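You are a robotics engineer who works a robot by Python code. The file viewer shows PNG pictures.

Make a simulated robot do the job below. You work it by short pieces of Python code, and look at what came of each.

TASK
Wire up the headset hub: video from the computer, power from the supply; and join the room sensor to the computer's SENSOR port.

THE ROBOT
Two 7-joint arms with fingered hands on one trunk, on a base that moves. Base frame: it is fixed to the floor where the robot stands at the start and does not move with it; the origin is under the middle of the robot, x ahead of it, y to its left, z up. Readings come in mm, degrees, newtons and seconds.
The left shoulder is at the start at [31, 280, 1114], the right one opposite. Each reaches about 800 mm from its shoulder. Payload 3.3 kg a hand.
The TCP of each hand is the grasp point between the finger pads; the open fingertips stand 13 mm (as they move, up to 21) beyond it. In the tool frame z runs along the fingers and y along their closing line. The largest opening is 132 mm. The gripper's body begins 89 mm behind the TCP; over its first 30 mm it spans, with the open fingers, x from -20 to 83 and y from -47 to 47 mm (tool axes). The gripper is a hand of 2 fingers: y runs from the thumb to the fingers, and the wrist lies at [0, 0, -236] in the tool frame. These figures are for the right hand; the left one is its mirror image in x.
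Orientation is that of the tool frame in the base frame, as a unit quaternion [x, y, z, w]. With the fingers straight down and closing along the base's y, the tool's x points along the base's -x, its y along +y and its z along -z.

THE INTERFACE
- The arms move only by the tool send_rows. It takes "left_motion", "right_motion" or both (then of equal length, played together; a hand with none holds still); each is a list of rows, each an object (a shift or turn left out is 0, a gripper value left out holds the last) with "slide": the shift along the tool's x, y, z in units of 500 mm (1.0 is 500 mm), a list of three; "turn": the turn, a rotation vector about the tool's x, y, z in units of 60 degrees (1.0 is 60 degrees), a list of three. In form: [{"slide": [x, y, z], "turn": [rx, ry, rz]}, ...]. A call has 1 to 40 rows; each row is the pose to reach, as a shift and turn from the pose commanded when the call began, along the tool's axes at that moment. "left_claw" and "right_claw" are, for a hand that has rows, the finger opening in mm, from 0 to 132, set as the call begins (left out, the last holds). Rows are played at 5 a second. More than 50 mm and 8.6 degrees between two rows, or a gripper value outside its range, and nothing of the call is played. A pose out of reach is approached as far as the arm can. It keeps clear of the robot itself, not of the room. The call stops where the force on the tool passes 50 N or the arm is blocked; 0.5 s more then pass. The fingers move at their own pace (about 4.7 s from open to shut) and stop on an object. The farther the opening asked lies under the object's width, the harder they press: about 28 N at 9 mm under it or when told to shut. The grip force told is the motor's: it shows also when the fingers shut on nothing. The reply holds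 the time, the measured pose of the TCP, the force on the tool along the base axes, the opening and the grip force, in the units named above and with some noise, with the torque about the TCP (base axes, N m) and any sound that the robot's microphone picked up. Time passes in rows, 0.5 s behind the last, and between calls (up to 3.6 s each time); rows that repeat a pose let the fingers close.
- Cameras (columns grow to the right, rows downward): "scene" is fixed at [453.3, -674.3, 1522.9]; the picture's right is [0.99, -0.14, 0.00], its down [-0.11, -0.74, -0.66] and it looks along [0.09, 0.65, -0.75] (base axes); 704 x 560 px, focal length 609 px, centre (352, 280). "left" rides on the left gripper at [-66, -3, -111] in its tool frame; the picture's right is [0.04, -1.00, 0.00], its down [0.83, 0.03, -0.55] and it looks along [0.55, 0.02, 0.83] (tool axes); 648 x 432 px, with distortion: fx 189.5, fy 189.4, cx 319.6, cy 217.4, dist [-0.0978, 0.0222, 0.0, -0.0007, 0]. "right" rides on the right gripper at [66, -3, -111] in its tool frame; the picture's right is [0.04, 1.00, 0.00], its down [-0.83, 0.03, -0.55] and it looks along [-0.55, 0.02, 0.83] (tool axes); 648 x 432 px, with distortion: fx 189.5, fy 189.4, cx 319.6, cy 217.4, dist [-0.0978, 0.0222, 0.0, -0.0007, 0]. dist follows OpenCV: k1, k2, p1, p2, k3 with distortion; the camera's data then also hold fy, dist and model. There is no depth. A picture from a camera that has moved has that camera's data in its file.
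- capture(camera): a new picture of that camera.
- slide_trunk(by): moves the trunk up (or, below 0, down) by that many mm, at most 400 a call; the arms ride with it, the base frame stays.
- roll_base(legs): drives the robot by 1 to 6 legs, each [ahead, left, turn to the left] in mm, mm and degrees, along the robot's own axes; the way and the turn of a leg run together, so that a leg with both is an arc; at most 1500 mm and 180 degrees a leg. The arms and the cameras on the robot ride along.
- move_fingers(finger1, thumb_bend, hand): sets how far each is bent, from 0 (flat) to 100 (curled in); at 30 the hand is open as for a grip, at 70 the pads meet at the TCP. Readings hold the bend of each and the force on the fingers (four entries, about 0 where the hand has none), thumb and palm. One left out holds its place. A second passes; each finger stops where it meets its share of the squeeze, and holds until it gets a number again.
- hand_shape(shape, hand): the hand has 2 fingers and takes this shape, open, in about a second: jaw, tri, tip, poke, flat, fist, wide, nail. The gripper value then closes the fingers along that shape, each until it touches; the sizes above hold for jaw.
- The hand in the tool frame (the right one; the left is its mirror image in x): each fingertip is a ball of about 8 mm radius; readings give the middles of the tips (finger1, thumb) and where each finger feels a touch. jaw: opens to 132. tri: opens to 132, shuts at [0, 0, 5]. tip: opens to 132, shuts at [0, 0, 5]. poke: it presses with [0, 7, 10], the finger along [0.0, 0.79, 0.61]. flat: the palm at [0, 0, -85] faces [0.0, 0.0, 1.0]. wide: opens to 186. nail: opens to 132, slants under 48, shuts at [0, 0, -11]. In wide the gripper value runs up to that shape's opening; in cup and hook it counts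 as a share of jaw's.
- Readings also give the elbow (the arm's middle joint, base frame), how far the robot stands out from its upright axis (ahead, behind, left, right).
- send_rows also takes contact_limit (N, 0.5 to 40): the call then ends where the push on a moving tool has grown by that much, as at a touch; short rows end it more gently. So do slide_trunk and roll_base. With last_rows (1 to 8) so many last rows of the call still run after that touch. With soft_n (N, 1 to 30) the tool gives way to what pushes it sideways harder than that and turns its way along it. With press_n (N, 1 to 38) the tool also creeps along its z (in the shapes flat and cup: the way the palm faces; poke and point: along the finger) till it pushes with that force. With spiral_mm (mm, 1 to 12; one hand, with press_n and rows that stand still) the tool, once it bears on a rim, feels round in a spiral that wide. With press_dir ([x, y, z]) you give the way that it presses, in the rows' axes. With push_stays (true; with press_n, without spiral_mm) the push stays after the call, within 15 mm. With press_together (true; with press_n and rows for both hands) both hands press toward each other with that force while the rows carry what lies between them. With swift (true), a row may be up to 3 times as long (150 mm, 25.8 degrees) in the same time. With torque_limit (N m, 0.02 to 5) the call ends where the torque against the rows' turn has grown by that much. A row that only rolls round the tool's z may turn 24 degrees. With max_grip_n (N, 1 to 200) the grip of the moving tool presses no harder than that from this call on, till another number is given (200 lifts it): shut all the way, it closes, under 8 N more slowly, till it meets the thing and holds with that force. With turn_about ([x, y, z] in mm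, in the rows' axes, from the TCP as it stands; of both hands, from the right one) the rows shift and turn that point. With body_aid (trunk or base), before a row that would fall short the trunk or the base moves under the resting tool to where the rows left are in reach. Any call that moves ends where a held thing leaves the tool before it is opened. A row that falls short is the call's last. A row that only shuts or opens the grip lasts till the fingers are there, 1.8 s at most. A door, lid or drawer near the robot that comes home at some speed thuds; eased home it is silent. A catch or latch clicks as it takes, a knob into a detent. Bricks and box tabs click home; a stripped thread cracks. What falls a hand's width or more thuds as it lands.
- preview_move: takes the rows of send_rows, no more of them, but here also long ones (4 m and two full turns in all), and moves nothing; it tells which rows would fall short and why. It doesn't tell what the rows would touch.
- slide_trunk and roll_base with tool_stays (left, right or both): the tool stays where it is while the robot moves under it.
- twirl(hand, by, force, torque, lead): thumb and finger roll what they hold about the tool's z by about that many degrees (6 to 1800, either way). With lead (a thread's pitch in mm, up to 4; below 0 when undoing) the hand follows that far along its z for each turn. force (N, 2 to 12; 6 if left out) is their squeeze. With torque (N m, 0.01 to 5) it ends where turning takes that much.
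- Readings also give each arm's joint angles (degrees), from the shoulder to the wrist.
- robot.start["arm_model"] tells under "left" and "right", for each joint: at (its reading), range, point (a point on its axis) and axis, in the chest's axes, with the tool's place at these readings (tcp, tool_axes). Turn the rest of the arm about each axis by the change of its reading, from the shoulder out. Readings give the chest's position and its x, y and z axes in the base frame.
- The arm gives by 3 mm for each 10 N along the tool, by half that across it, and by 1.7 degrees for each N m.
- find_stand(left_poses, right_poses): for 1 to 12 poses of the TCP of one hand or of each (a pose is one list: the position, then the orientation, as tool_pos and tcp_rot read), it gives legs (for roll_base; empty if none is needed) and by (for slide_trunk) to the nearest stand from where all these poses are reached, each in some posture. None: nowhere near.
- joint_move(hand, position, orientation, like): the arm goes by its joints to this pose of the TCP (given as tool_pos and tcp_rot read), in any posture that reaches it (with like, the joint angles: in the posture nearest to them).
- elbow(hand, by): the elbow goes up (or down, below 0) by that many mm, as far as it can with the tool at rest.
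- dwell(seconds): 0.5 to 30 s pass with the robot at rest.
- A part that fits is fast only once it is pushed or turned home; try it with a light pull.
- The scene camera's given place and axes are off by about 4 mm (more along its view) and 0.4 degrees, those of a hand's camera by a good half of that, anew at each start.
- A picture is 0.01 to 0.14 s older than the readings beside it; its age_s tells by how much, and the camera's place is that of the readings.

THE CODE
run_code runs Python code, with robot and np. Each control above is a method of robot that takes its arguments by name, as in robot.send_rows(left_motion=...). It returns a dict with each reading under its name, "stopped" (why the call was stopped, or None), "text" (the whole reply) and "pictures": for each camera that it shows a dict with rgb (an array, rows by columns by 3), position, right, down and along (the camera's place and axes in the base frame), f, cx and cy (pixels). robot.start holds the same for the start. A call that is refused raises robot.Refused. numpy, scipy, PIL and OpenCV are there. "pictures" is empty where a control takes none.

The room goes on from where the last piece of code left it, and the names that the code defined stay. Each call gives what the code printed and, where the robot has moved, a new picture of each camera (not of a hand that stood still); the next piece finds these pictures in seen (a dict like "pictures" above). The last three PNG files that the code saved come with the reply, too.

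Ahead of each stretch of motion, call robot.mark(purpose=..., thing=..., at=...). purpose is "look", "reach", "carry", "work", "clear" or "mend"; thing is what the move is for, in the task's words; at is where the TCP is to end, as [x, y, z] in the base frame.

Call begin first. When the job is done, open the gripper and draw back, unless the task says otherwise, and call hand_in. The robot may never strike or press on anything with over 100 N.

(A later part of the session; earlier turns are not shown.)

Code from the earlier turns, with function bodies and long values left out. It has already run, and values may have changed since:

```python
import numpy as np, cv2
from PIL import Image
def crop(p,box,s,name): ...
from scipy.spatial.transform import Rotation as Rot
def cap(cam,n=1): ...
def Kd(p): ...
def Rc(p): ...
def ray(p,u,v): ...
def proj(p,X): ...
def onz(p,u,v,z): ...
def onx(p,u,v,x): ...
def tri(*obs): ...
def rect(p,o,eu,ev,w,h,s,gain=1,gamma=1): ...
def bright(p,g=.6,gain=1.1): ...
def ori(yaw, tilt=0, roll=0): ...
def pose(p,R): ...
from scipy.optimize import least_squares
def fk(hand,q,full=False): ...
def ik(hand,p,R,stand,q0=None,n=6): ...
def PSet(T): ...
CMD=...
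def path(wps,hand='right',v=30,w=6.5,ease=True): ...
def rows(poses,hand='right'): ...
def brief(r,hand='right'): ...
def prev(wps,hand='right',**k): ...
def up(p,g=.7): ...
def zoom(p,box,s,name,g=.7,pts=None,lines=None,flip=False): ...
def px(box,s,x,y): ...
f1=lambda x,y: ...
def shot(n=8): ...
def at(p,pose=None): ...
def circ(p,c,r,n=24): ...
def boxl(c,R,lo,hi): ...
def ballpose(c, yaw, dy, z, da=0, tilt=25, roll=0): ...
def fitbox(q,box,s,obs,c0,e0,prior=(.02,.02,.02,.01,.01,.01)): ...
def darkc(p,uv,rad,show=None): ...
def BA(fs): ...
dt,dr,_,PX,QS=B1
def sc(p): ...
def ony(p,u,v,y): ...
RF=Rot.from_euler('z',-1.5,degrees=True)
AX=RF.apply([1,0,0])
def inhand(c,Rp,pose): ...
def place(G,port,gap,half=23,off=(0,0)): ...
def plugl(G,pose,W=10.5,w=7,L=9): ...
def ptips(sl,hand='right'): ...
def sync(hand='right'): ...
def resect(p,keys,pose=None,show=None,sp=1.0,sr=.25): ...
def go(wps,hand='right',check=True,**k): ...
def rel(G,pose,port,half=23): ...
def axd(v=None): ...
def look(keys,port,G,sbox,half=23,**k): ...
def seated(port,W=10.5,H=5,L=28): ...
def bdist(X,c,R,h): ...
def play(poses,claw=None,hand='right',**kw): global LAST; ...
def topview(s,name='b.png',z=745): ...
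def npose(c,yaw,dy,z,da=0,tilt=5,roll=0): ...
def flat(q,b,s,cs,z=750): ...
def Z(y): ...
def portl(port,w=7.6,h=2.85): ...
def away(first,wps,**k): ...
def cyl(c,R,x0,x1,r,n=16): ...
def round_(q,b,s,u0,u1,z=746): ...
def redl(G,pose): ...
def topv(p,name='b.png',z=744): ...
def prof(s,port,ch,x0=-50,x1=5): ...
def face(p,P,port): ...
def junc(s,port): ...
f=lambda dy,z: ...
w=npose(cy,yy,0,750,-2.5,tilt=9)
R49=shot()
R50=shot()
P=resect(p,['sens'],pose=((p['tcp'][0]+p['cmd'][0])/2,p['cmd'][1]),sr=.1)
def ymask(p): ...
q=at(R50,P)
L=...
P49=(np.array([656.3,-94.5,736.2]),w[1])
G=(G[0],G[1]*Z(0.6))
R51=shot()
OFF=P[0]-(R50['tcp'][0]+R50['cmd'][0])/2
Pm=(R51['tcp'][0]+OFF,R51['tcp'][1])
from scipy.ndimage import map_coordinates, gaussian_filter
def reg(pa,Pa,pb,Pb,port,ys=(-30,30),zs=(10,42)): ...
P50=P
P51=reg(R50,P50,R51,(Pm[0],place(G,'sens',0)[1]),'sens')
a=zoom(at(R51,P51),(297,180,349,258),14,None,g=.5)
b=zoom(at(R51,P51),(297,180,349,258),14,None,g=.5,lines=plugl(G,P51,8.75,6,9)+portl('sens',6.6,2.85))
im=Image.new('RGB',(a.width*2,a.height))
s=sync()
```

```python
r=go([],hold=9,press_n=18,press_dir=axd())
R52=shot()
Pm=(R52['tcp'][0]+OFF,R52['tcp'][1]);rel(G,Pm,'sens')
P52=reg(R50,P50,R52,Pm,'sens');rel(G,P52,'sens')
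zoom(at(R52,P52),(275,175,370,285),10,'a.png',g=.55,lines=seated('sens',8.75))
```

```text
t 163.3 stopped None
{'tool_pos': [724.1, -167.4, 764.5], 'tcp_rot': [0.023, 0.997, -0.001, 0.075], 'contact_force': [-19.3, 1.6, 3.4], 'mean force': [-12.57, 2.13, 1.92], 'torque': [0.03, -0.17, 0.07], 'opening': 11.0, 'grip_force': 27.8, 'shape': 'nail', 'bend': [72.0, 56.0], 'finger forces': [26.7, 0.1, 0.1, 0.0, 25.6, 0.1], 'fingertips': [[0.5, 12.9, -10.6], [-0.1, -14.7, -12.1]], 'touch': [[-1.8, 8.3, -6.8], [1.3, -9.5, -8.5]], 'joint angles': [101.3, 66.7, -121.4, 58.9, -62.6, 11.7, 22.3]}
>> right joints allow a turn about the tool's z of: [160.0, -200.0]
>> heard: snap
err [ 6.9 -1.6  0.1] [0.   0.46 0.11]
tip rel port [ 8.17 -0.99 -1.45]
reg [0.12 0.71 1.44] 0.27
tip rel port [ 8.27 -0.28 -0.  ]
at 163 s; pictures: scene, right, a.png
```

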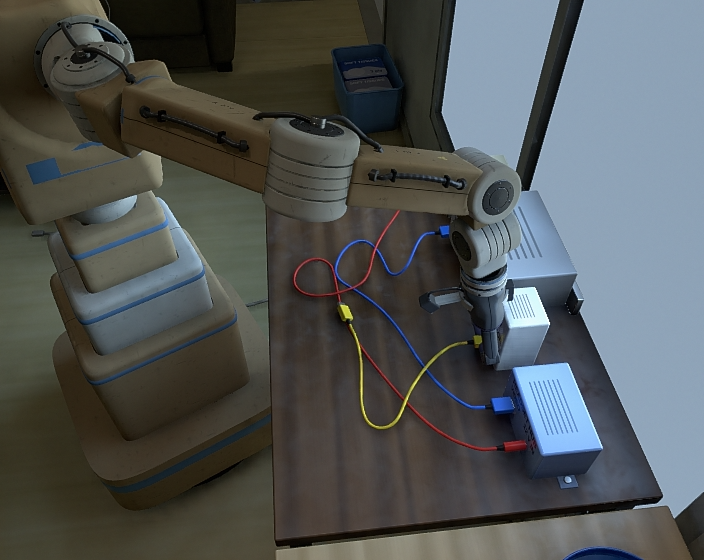

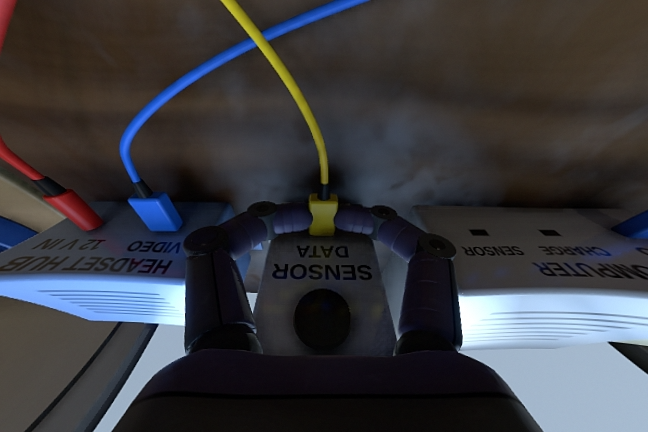

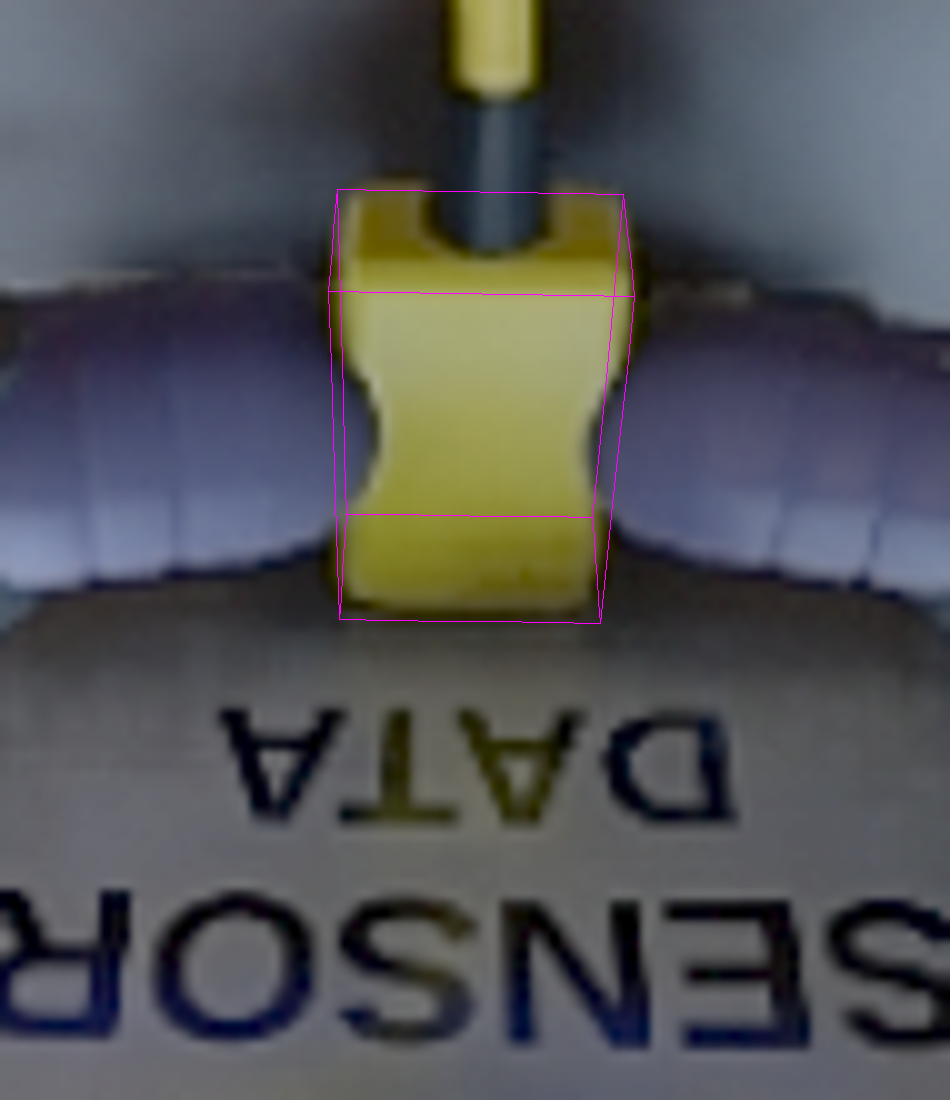

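```python
r=go([],hold=5,press_n=2.5,press_dir=axd(-AX))
R53=shot()
Pm=(R53['tcp'][0]+OFF,R53['tcp'][1]);rel(G,Pm,'sens')
P53=reg(R50,P50,R53,Pm,'sens');rel(G,P53,'sens')
Image.fromarray(np.hstack([face(R52,P52,'sens'),face(R53,P53,'sens')])).resize((1800,756),Image.BICUBIC).save('a.png')
def prof(p,Pp,port,dy=5,H=5):
    s=np.arange(-36,6,.25);o=[]
    for y in(-dy,dy):
        X=PX[port]+RF.apply(np.c_[s,0*s+y,0*s+H]);uv=proj(at(p,Pp),X);o.append(map_coordinates(p['rgb'].astype(float).mean(2),[uv[:,1],uv[:,0]],order=3))
    v=np.mean(o,0);d=np.gradient(v);a=(s>-33)&(s<-22);b=(s>-5)&(s<4)
    print('rear',s[a][np.argmax(d[a])],'front',s[b][np.argmin(d[b])]);return s,v
for pp,PP in((R51,P51),(R52,P52),(R53,P53)):prof(pp,PP,'sens')
```

```text
t 164.5 stopped None
{'tool_pos': [721.4, -164.7, 765.2], 'tcp_rot': [0.023, 0.997, 0.0, 0.079], 'contact_force': [2.9, -0.6, 0.4], 'mean force': [1.07, -0.79, 1.73], 'torque': [0.01, 0.08, -0.02], 'opening': 10.7, 'grip_force': 27.7, 'shape': 'nail', 'bend': [72.0, 56.0], 'finger forces': [24.2, 0.0, 0.1, 0.0, 24.5, 0.0], 'fingertips': [[0.5, 12.9, -10.6], [-0.1, -14.7, -12.1]], 'touch': [[-0.1, 8.3, -7.8], [0.1, -9.0, -8.0]], 'joint angles': [102.4, 69.2, -120.4, 63.1, -63.1, 9.1, 23.4]}
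>> right joints allow a turn about the tool's z of: [160.0, -200.0]
err [-2.7  2.7  0.7] [ 0.1  -0.46  0.01]
tip rel port [ 5.33  1.62 -0.56]
reg [ 0.14 -1.07  1.2 ] 0.26
tip rel port [5.5  0.55 0.63]
rear -26.0 front -3.75
rear -30.25 front -1.25
rear -31.25 front -2.5
at 165 s; pictures: scene, a.png
```

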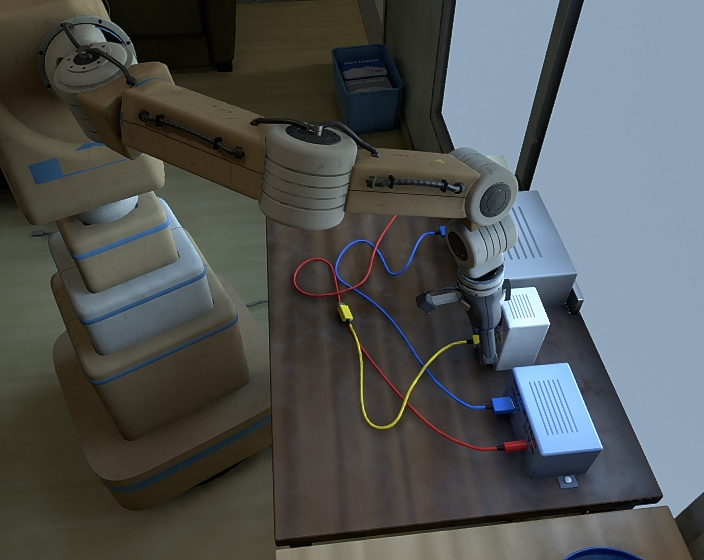

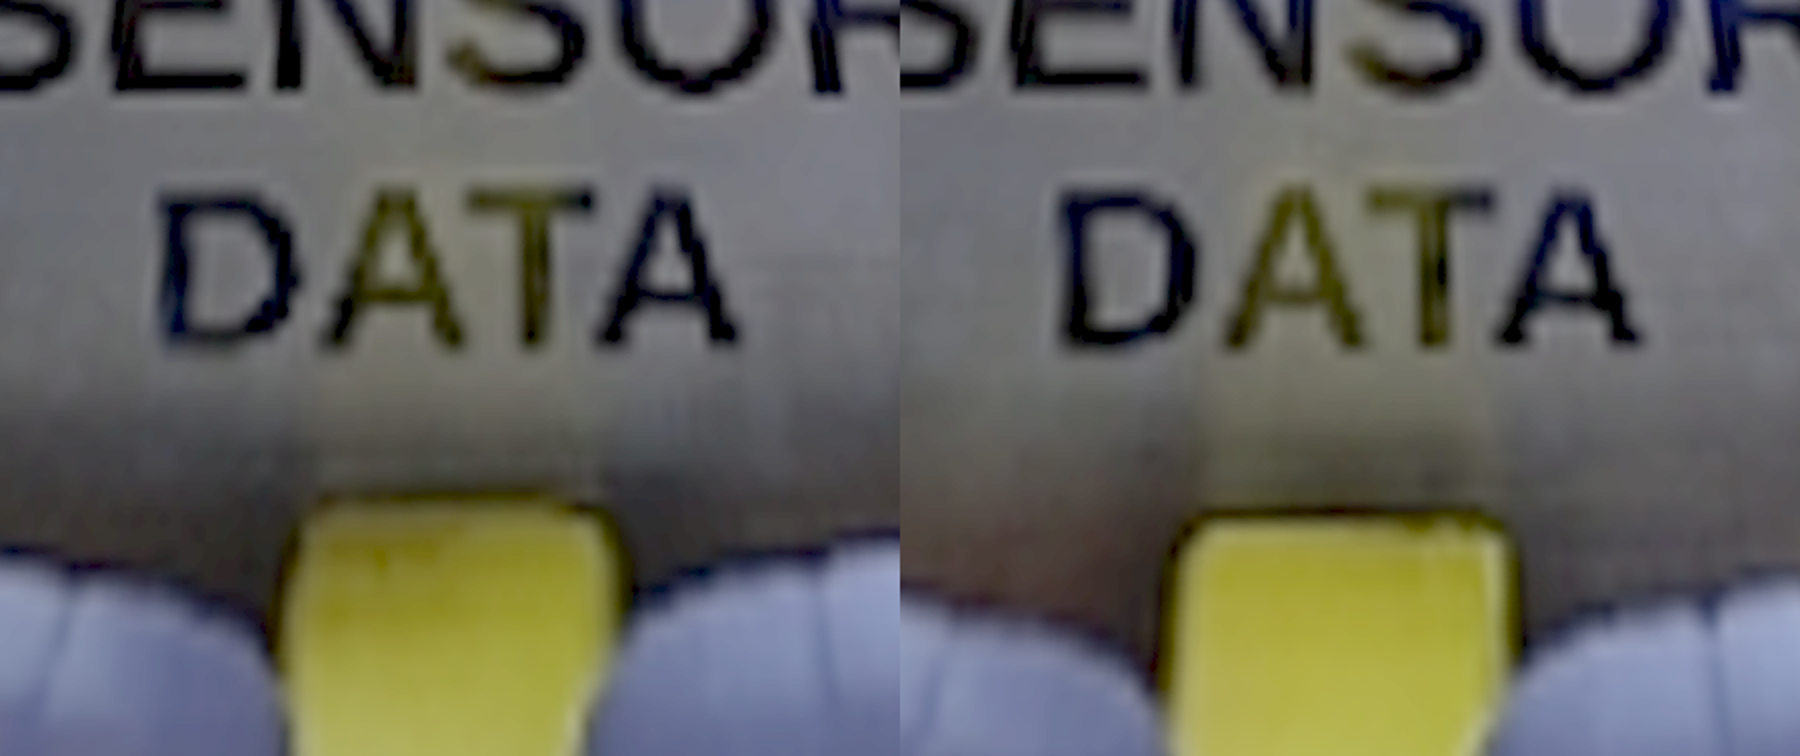

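```python
r=go([],hold=5,press_n=18,press_dir=axd())
R54=shot()
Pm=(R54['tcp'][0]+OFF,R54['tcp'][1])
P54=reg(R50,P50,R54,Pm,'sens');rel(G,P54,'sens');_=prof(R54,P54,'sens')
S=cap('scene',8);Q=sc(S)
zoom(Q,(315,285,385,345),14,'a.png')
zoom(at(R49,(P49[0]+OFF,P49[1])),(500,100,630,230),8,'b.png')
zoom(Q,(470,380,560,470),12,'c.png',lines=seated('hubV')+seated('hub12',6,6,29))
```

```text
t 165.7 stopped None
{'tool_pos': [725.1, -166.6, 764.3], 'tcp_rot': [0.023, 0.997, -0.001, 0.074], 'contact_force': [-20.4, 3.3, 1.6], 'mean force': [-12.9, 2.88, 1.34], 'torque': [0.0, -0.17, 0.11], 'opening': 11.2, 'grip_force': 28.0, 'shape': 'nail', 'bend': [72.0, 56.0], 'finger forces': [27.7, 0.0, 0.0, 0.1, 24.8, 0.1], 'fingertips': [[0.5, 12.9, -10.6], [-0.1, -14.7, -12.1]], 'touch': [[-1.6, 7.8, -7.4], [2.0, -9.5, -8.5]], 'joint angles': [100.8, 66.6, -120.9, 58.5, -62.8, 11.8, 21.9]}
>> right joints allow a turn about the tool's z of: [160.0, -200.0]
err [ 3.7 -1.9 -0.9] [-0.1   0.57 -0.01]
reg [-0.9  -0.11  1.55] 0.27
tip rel port [ 8.26 -0.3  -0.15]
rear -30.5 front -1.5
at 166 s; pictures: scene, a.png, b.png, c.png
```

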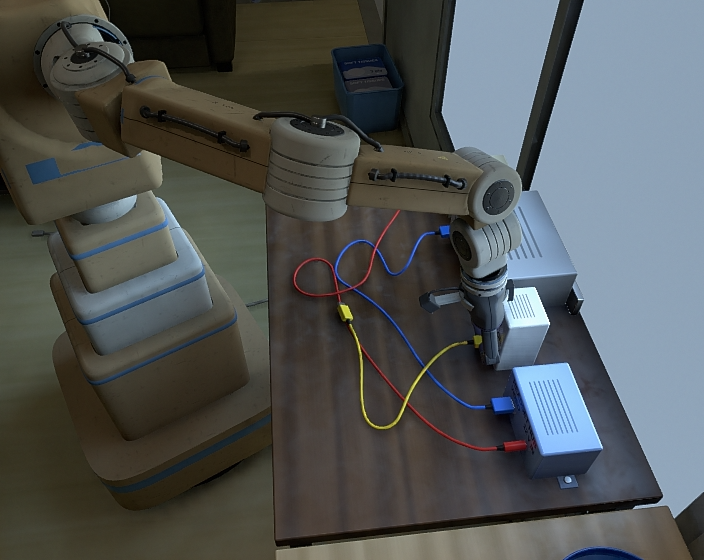

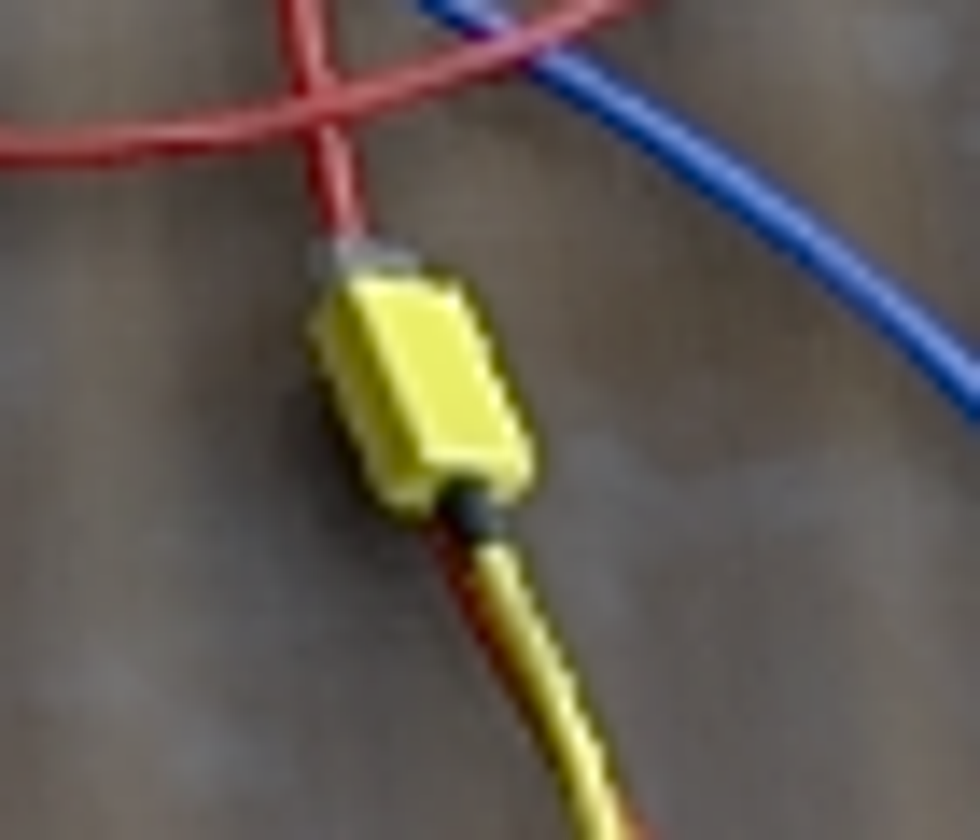

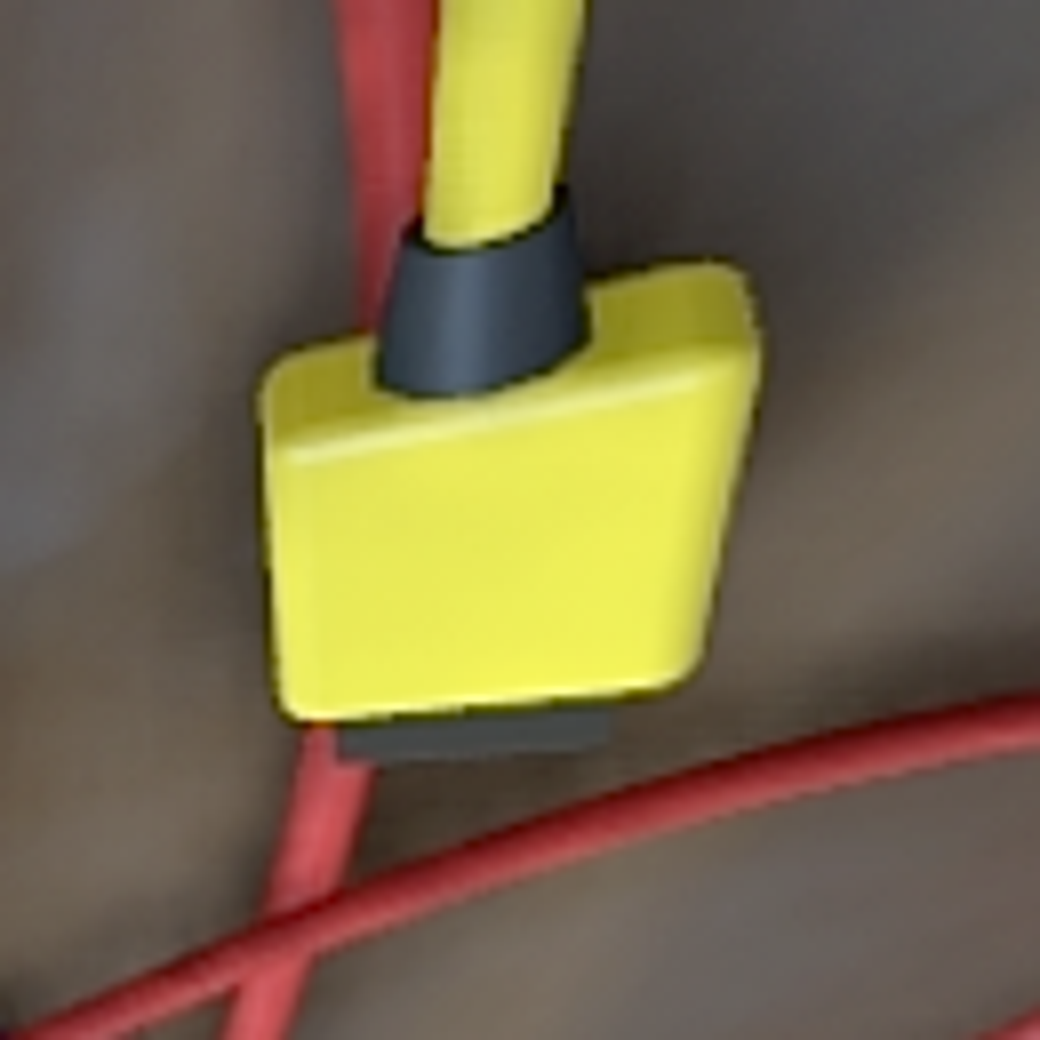

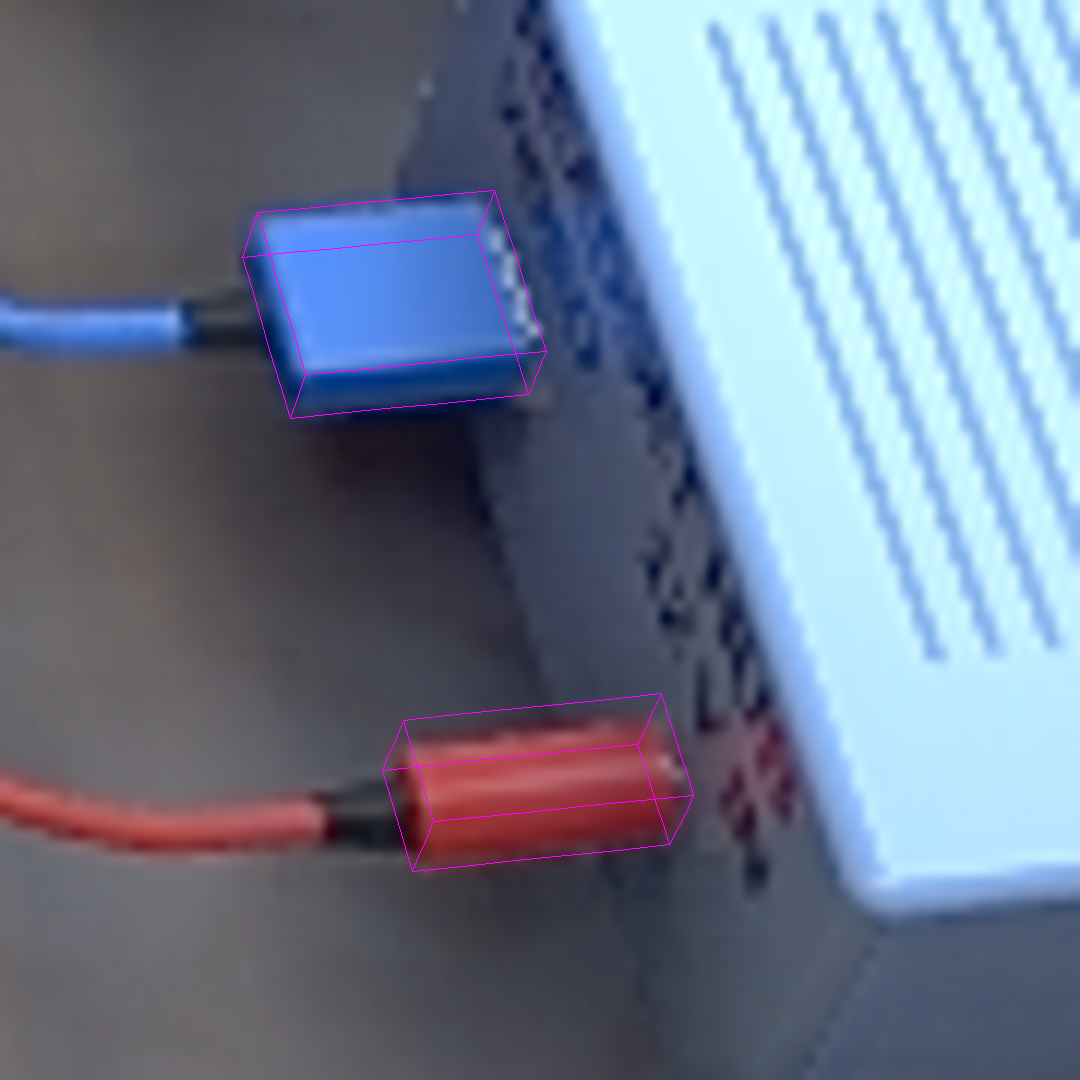

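```python
s=sync()
q49=at(R49,(P49[0]+OFF,P49[1]))
# two-view fit of the outer yellow plug
o49=[((14,8.75,5),(695,688)),((14,-8.75,5),(280,726)),((-14,8.75,5),(768,345)),((-14,-8.75,5),(262,450)),((-14,8.75,-5),(738,250)),((-14,-8.75,-5),(256,358)),((23,6,2.2),(605,742)),((23,-6,2.2),(338,762))]
oS=[((14,8.75,5),(342,272)),((14,-8.75,5),(462,287)),((-14,8.75,5),(415,465)),((-14,-8.75,5),(538,465)),((-14,8.75,-5),(388,515)),((14,8.75,-5),(312,325))]
def fit2(views,x0,pr=(.02,.02,.02,.01,.01,.01)):
    def f(x):
        R=Rot.from_euler('ZYX',x[3:],degrees=True);e=[]
        for q,b,s,obs,wt in views:
            X=np.array([o[0] for o in obs],float);U=np.array([px(b,s,*o[1]) for o in obs]);e+=list(wt*(proj(q,x[:3]+R.apply(X))-U).ravel())
        return np.r_[e,(x-x0)*pr]
    o=least_squares(f,x0);print(o.x,np.sqrt(np.mean(o.fun[:-6]**2)).round(2));return o.x[:3],Rot.from_euler('ZYX',o.x[3:],degrees=True)
x0=np.array([530,-66,748,100,0,0.])
I0=(np.zeros(3),Rot.identity())
Ya=fit2([(q49,(500,100),8,o49,1)],x0)
Yb=fit2([(Q,(315,285),14,oS,1)],x0,pr=(.02,.02,.5,.01,.05,.01))
Yc=fit2([(q49,(500,100),8,o49,1),(Q,(315,285),14,oS,1)],x0)
zoom(Q,(315,285,385,345),14,'a.png',lines=plugl(I0,Yc,8.75,6,9))
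zoom(q49,(500,100,630,230),8,'b.png',lines=plugl(I0,Yc,8.75,6,9))
for u in[(388,50),(398,200),(340,780),(305,900),(262,1020)]:print(onz(q49,*px((500,100),8,*u),742.3))
for u in[(305,20),(325,150),(342,230),(450,560),(500,650)]:print('s',onz(Q,*px((315,285),14,*u),742.3))
```

```text
sync 15 res 0.63 vs measured [5.7  0.28 0.28] [ 0.04 -0.36 -0.33]
[524.86 -67.37 745.79 101.89  -1.54  33.4 ] 0.5
[529.83 -69.75 747.91 100.9   -1.96  27.3 ] 0.39
[528.23 -70.79 748.77 102.99  -0.31  33.31] 0.85
[ 534.59 -103.22  742.3 ]
[531.69 -92.73 742.3 ]
[523.04 -38.14 742.3 ]
[522.35 -22.78 742.3 ]
[522.26  -5.26 742.3 ]
s [523.57  -6.3  742.3 ]
s [523.5 -26.8 742.3]
s [524.   -39.22 742.3 ]
s [530.26 -89.   742.3 ]
s [ 534.2  -102.34  742.3 ]
at 166 s; pictures: scene, a.png, b.png
```

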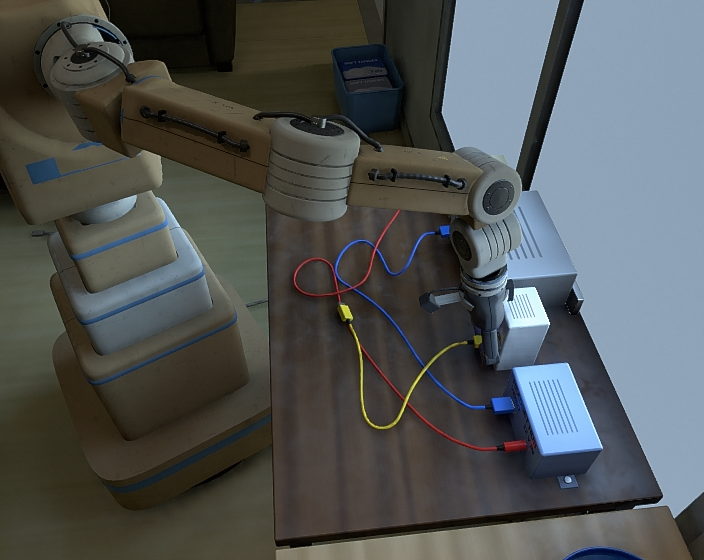

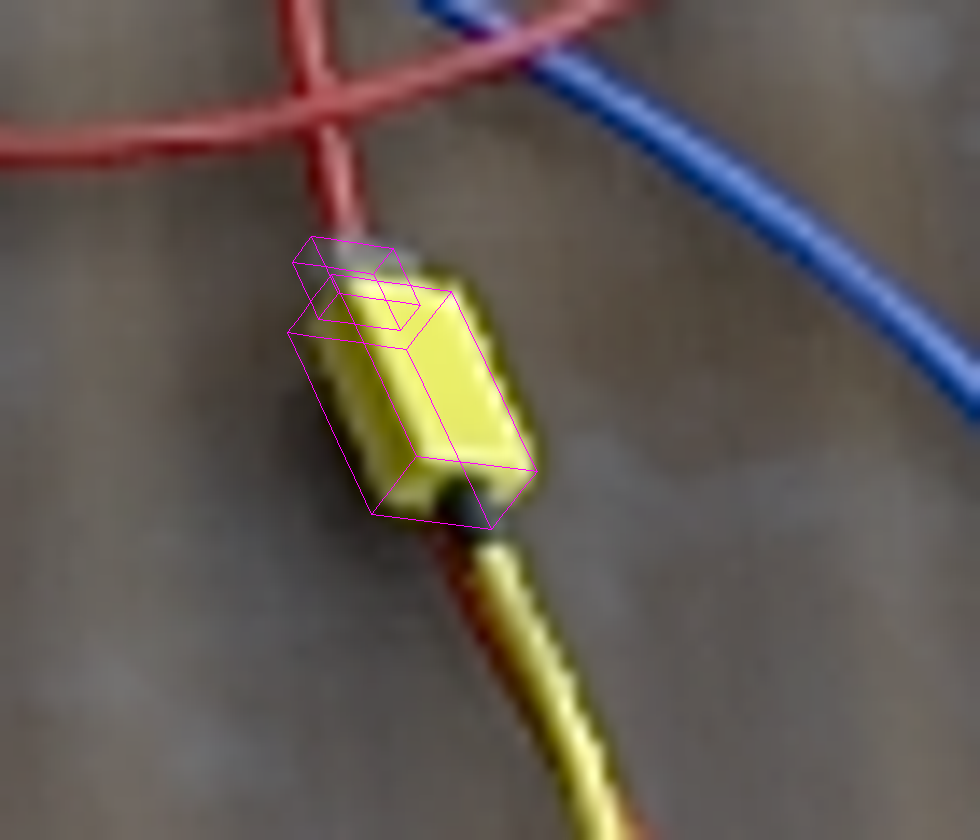

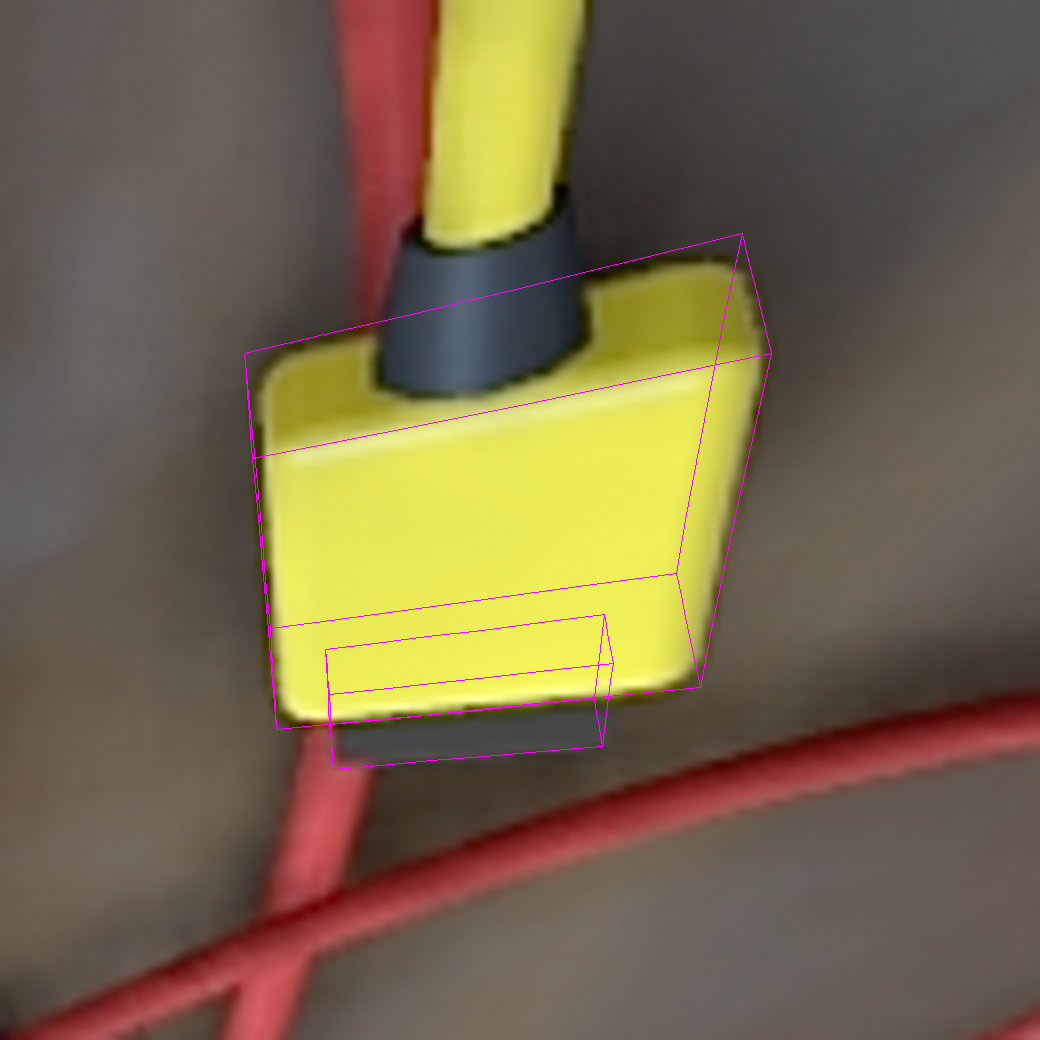

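```python
CMD['right']=(s[0]+OFF,s[1])
R0=place(G,'sens',0)[1];t0=place(G,'sens',-6.8)[0]
print(CMD['right'][0],t0)
rowsP=[(t0,R0),(t0-AX*.2,R0),(t0-AX*.6+[0,0,.5],R0),(t0-AX*2+[0,0,5],R0),(t0-AX*6+[0,0,14],R0),(t0-AX*15+[0,0,25],R0),(t0-AX*30+[0,0,33],R0)]
robot.mark(purpose='clear',thing='sensor cable plug',at=[float(x) for x in rowsP[-1][0]])
r=play(rowsP,claw=27)
R55=shot()
Pm=((R55['tcp'][0]+OFF+R55['cmd'][0])/2,R55['cmd'][1])
S=cap('scene',16);Q=sc(S)
zoom(Q,(455,315,545,465),8,'c.png')
zoom(at(R55,Pm),(60,150,380,290),5,'a.png',g=.5,lines=seated('sens',8.75))
zoom(at(R55,Pm),(480,150,648,290),8,'b.png',g=.5)
```

```text
[ 730.65 -167.93  764.37] [ 722.67 -167.96  765.57]
t 167.6 stopped None
{'tool_pos': [693.9, -164.5, 798.3], 'tcp_rot': [0.023, 0.997, -0.001, 0.08], 'contact_force': [0.7, -0.7, -0.3], 'torque': [-0.02, 0.01, -0.02], 'opening': 26.8, 'grip_force': 0.1, 'shape': 'nail', 'bend': [67.0, 51.0], 'finger forces': [0.0, 0.1, 0.0, 0.0, 0.0, 0.1], 'fingertips': [[0.8, 21.2, -10.6], [0.1, -21.7, -12.0]], 'joint angles': [110.0, 76.6, -117.2, 75.0, -72.2, 2.6, 25.3]}
>> right joints allow a turn about the tool's z of: [150.0, -200.0]
err [ 1.2  2.7 -0.3] [ 0.09 -0.18  0.12]
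at 168 s; pictures: scene, right, c.png, a.png, b.png
```

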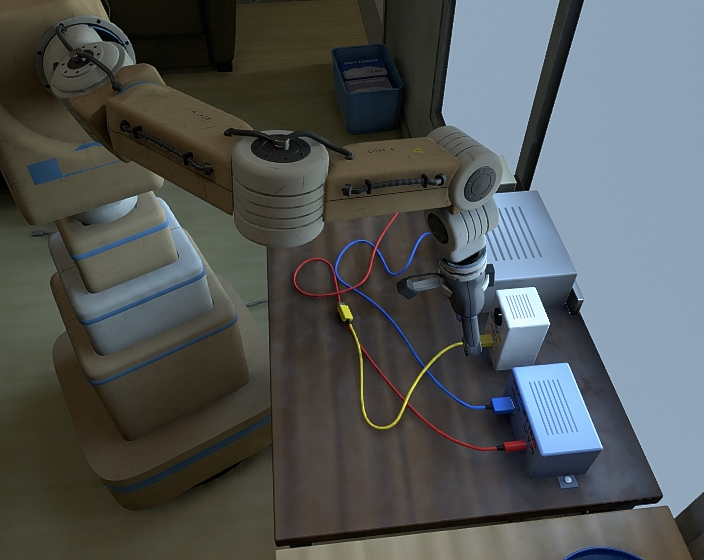

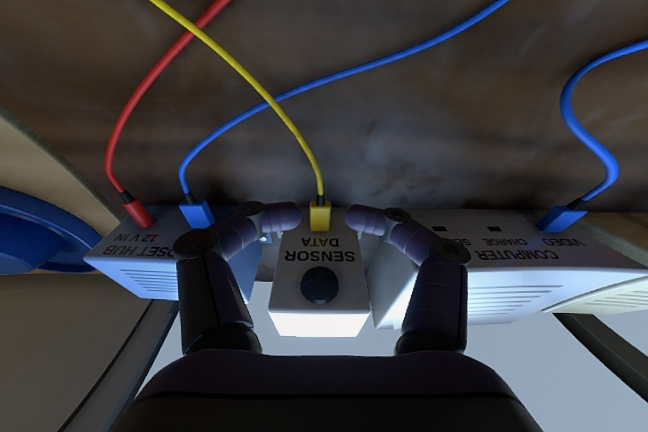

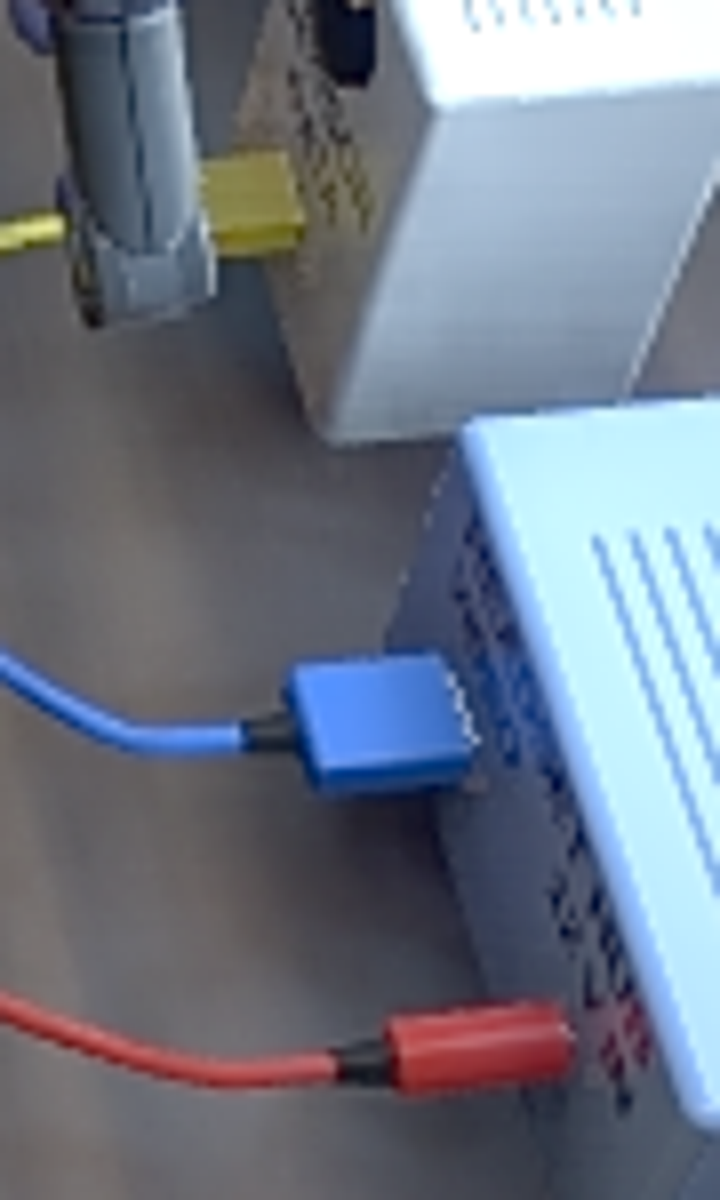

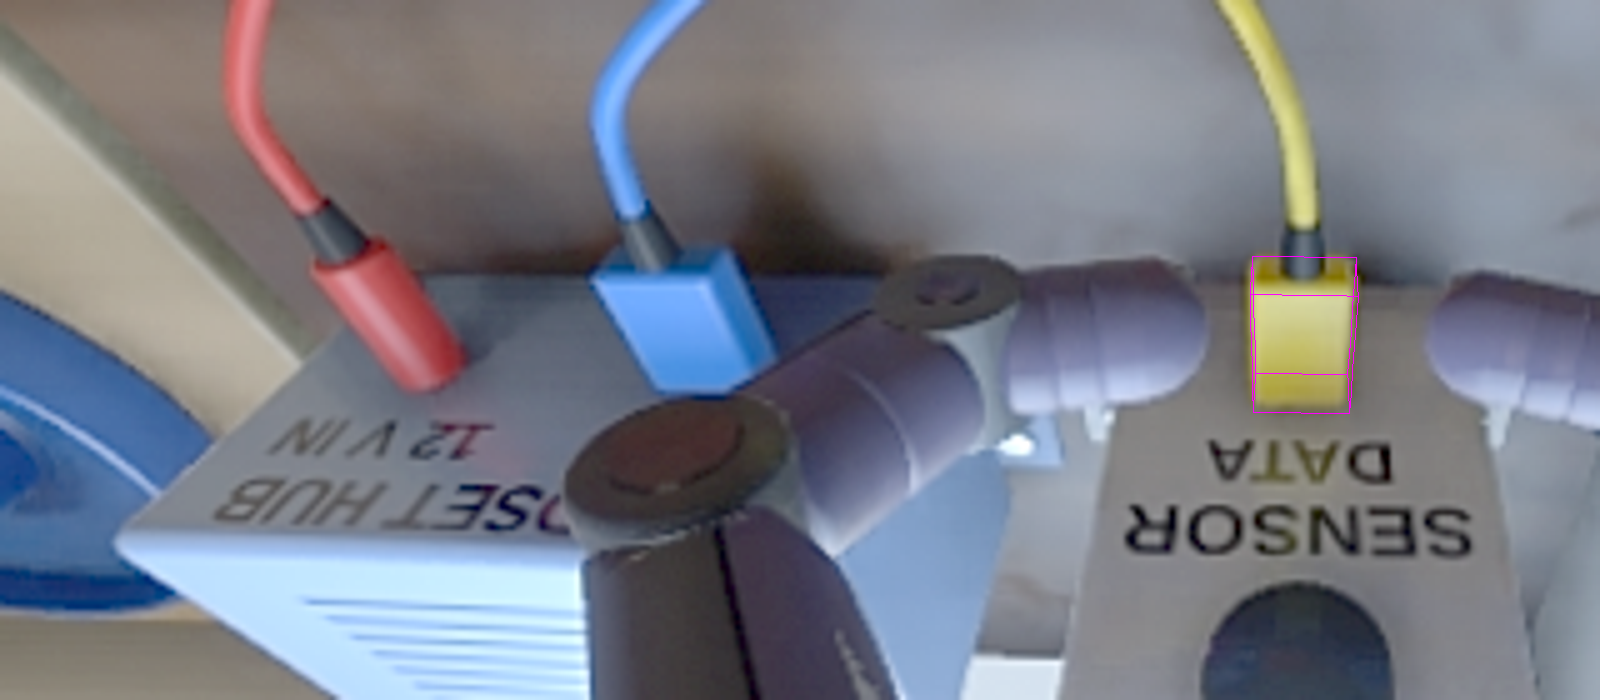

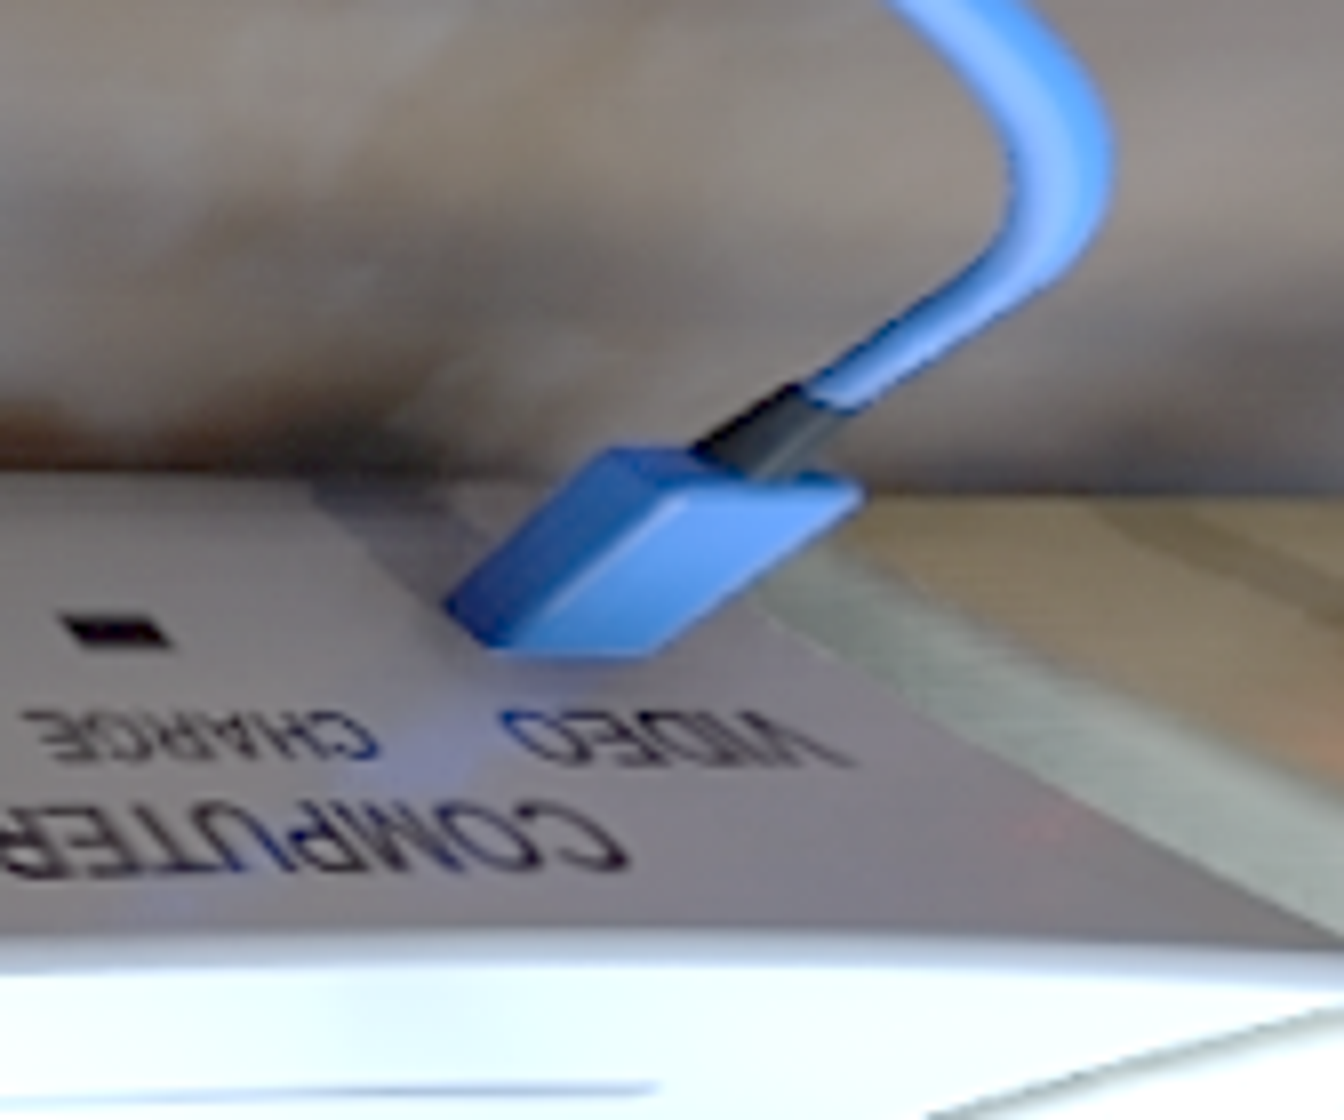

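```python
R55=shot(24)
P55=reg(R50,P50,R55,Pm,'sens');_=prof(R55,P55,'sens')
import matplotlib
def sprof(port,dys,H):
    s=np.arange(-36,6,.25);o=[]
    for y in dys:
        X=PX[port]+RF.apply(np.c_[s,0*s+y,0*s+H]);uv=proj(Q,X);o.append(map_coordinates(S['rgb'].astype(float).mean(2),[uv[:,1],uv[:,0]],order=3))
    v=np.mean(o,0);print(port,np.round(v[-48::2]).astype(int))
print(np.arange(-36,6,.25)[-48::2])
sprof('sens',np.arange(-4,4.1,.5),2.2);sprof('hubV',np.arange(-5,5.1,.5),2.2);sprof('hub12',np.arange(-1.5,1.6,.5),2.5)
zoom(Q,(475,328,503,356),32,'a.png',g=.8,lines=portl('sens',6.6))
zoom(Q,(495,392,535,458),18,'b.png',g=.8,lines=portl('hubV')+portl('hub12',3,3))
for port,tl in(('hub12',25),('hub12',30),('hubV',15),('hubV',25)):
    T=npose(PX[port]-AX*17,-1.5,0,774.5,0,tl)
    print(port,tl,robot.preview_move(right_motion=rows(path([(T[0]+[0,0,25],T[1]),T,(T[0]+AX*6,T[1])],'right'),'right'))['text'][:200])
```

```text
reg [-0.46  0.37  1.03] 0.3
rear -29.5 front -1.5
Traceback (most recent call last):
  File "code88", line 3, in <module>
    import matplotlib
ModuleNotFoundError: No module named 'matplotlib'
at 168 s; pictures: none, as the robot has not moved
```

```python
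def sprof(port,dys,H):
    s=np.arange(-36,6,.25);o=[]
    for y in dys:
        X=PX[port]+RF.apply(np.c_[s,0*s+y,0*s+H]);uv=proj(Q,X);o.append(map_coordinates(S['rgb'].astype(float).mean(2),[uv[:,1],uv[:,0]],order=3))
    v=np.mean(o,0);print(port,np.round(v[-48::2]).astype(int))
print(np.arange(-36,6,.25)[-48::2])
sprof('sens',np.arange(-4,4.1,.5),2.2);sprof('hubV',np.arange(-5,5.1,.5),2.2);sprof('hub12',np.arange(-1.5,1.6,.5),2.5)
zoom(Q,(475,328,503,356),32,'a.png',g=.8,lines=portl('sens',6.6))
zoom(Q,(495,392,535,458),18,'b.png',g=.8,lines=portl('hubV')+portl('hub12',3,3))
for port,tl in(('hub12',25),('hub12',30),('hubV',15),('hubV',25)):
    T=npose(PX[port]-AX*17,-1.5,0,774.5,0,tl)
    print(port,tl,robot.preview_move(right_motion=rows(path([(T[0]+[0,0,25],T[1]),T,(T[0]+AX*6,T[1])],'right'),'right'))['text'][:200])
```

```text
[-6.  -5.5 -5.  -4.5 -4.  -3.5 -3.  -2.5 -2.  -1.5 -1.  -0.5  0.   0.5  1.   1.5  2.   2.5  3.   3.5  4.   4.5  5.   5.5]
sens [69 69 68 68 67 67 68 71 75 77 72 61 50 43 43 48 54 57 55 50 44 41 42 44]
hubV [ 90  89  88  86  85  83  80  76  76  83  99 110 105  81  51  33  31  37  42  42  38  35  33  34]
hub12 [71 70 69 68 67 66 64 64 66 71 75 72 60 46 37 36 39 42 44 44 45 46 48 50]
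hub12 25 every row is in reach
right fingertips at the last pose, as now bent (base frame): [[724.0, -316.0, 775.0], [723.0, -358.0, 776.0]]
hub12 30 every row is in reach
right fingertips at the last pose, as now bent (base frame): [[724.0, -316.0, 775.0], [723.0, -358.0, 776.0]]
hubV 15 every row is in reach
right fingertips at the last pose, as now bent (base frame): [[726.0, -256.0, 775.0], [724.0, -299.0, 776.0]]
hubV 25 every row is in reach
right fingertips at the last pose, as now bent (base frame): [[726.0, -256.0, 775.0], [724.0, -299.0, 776.0]]
at 168 s; pictures: scene, a.png, b.png
```

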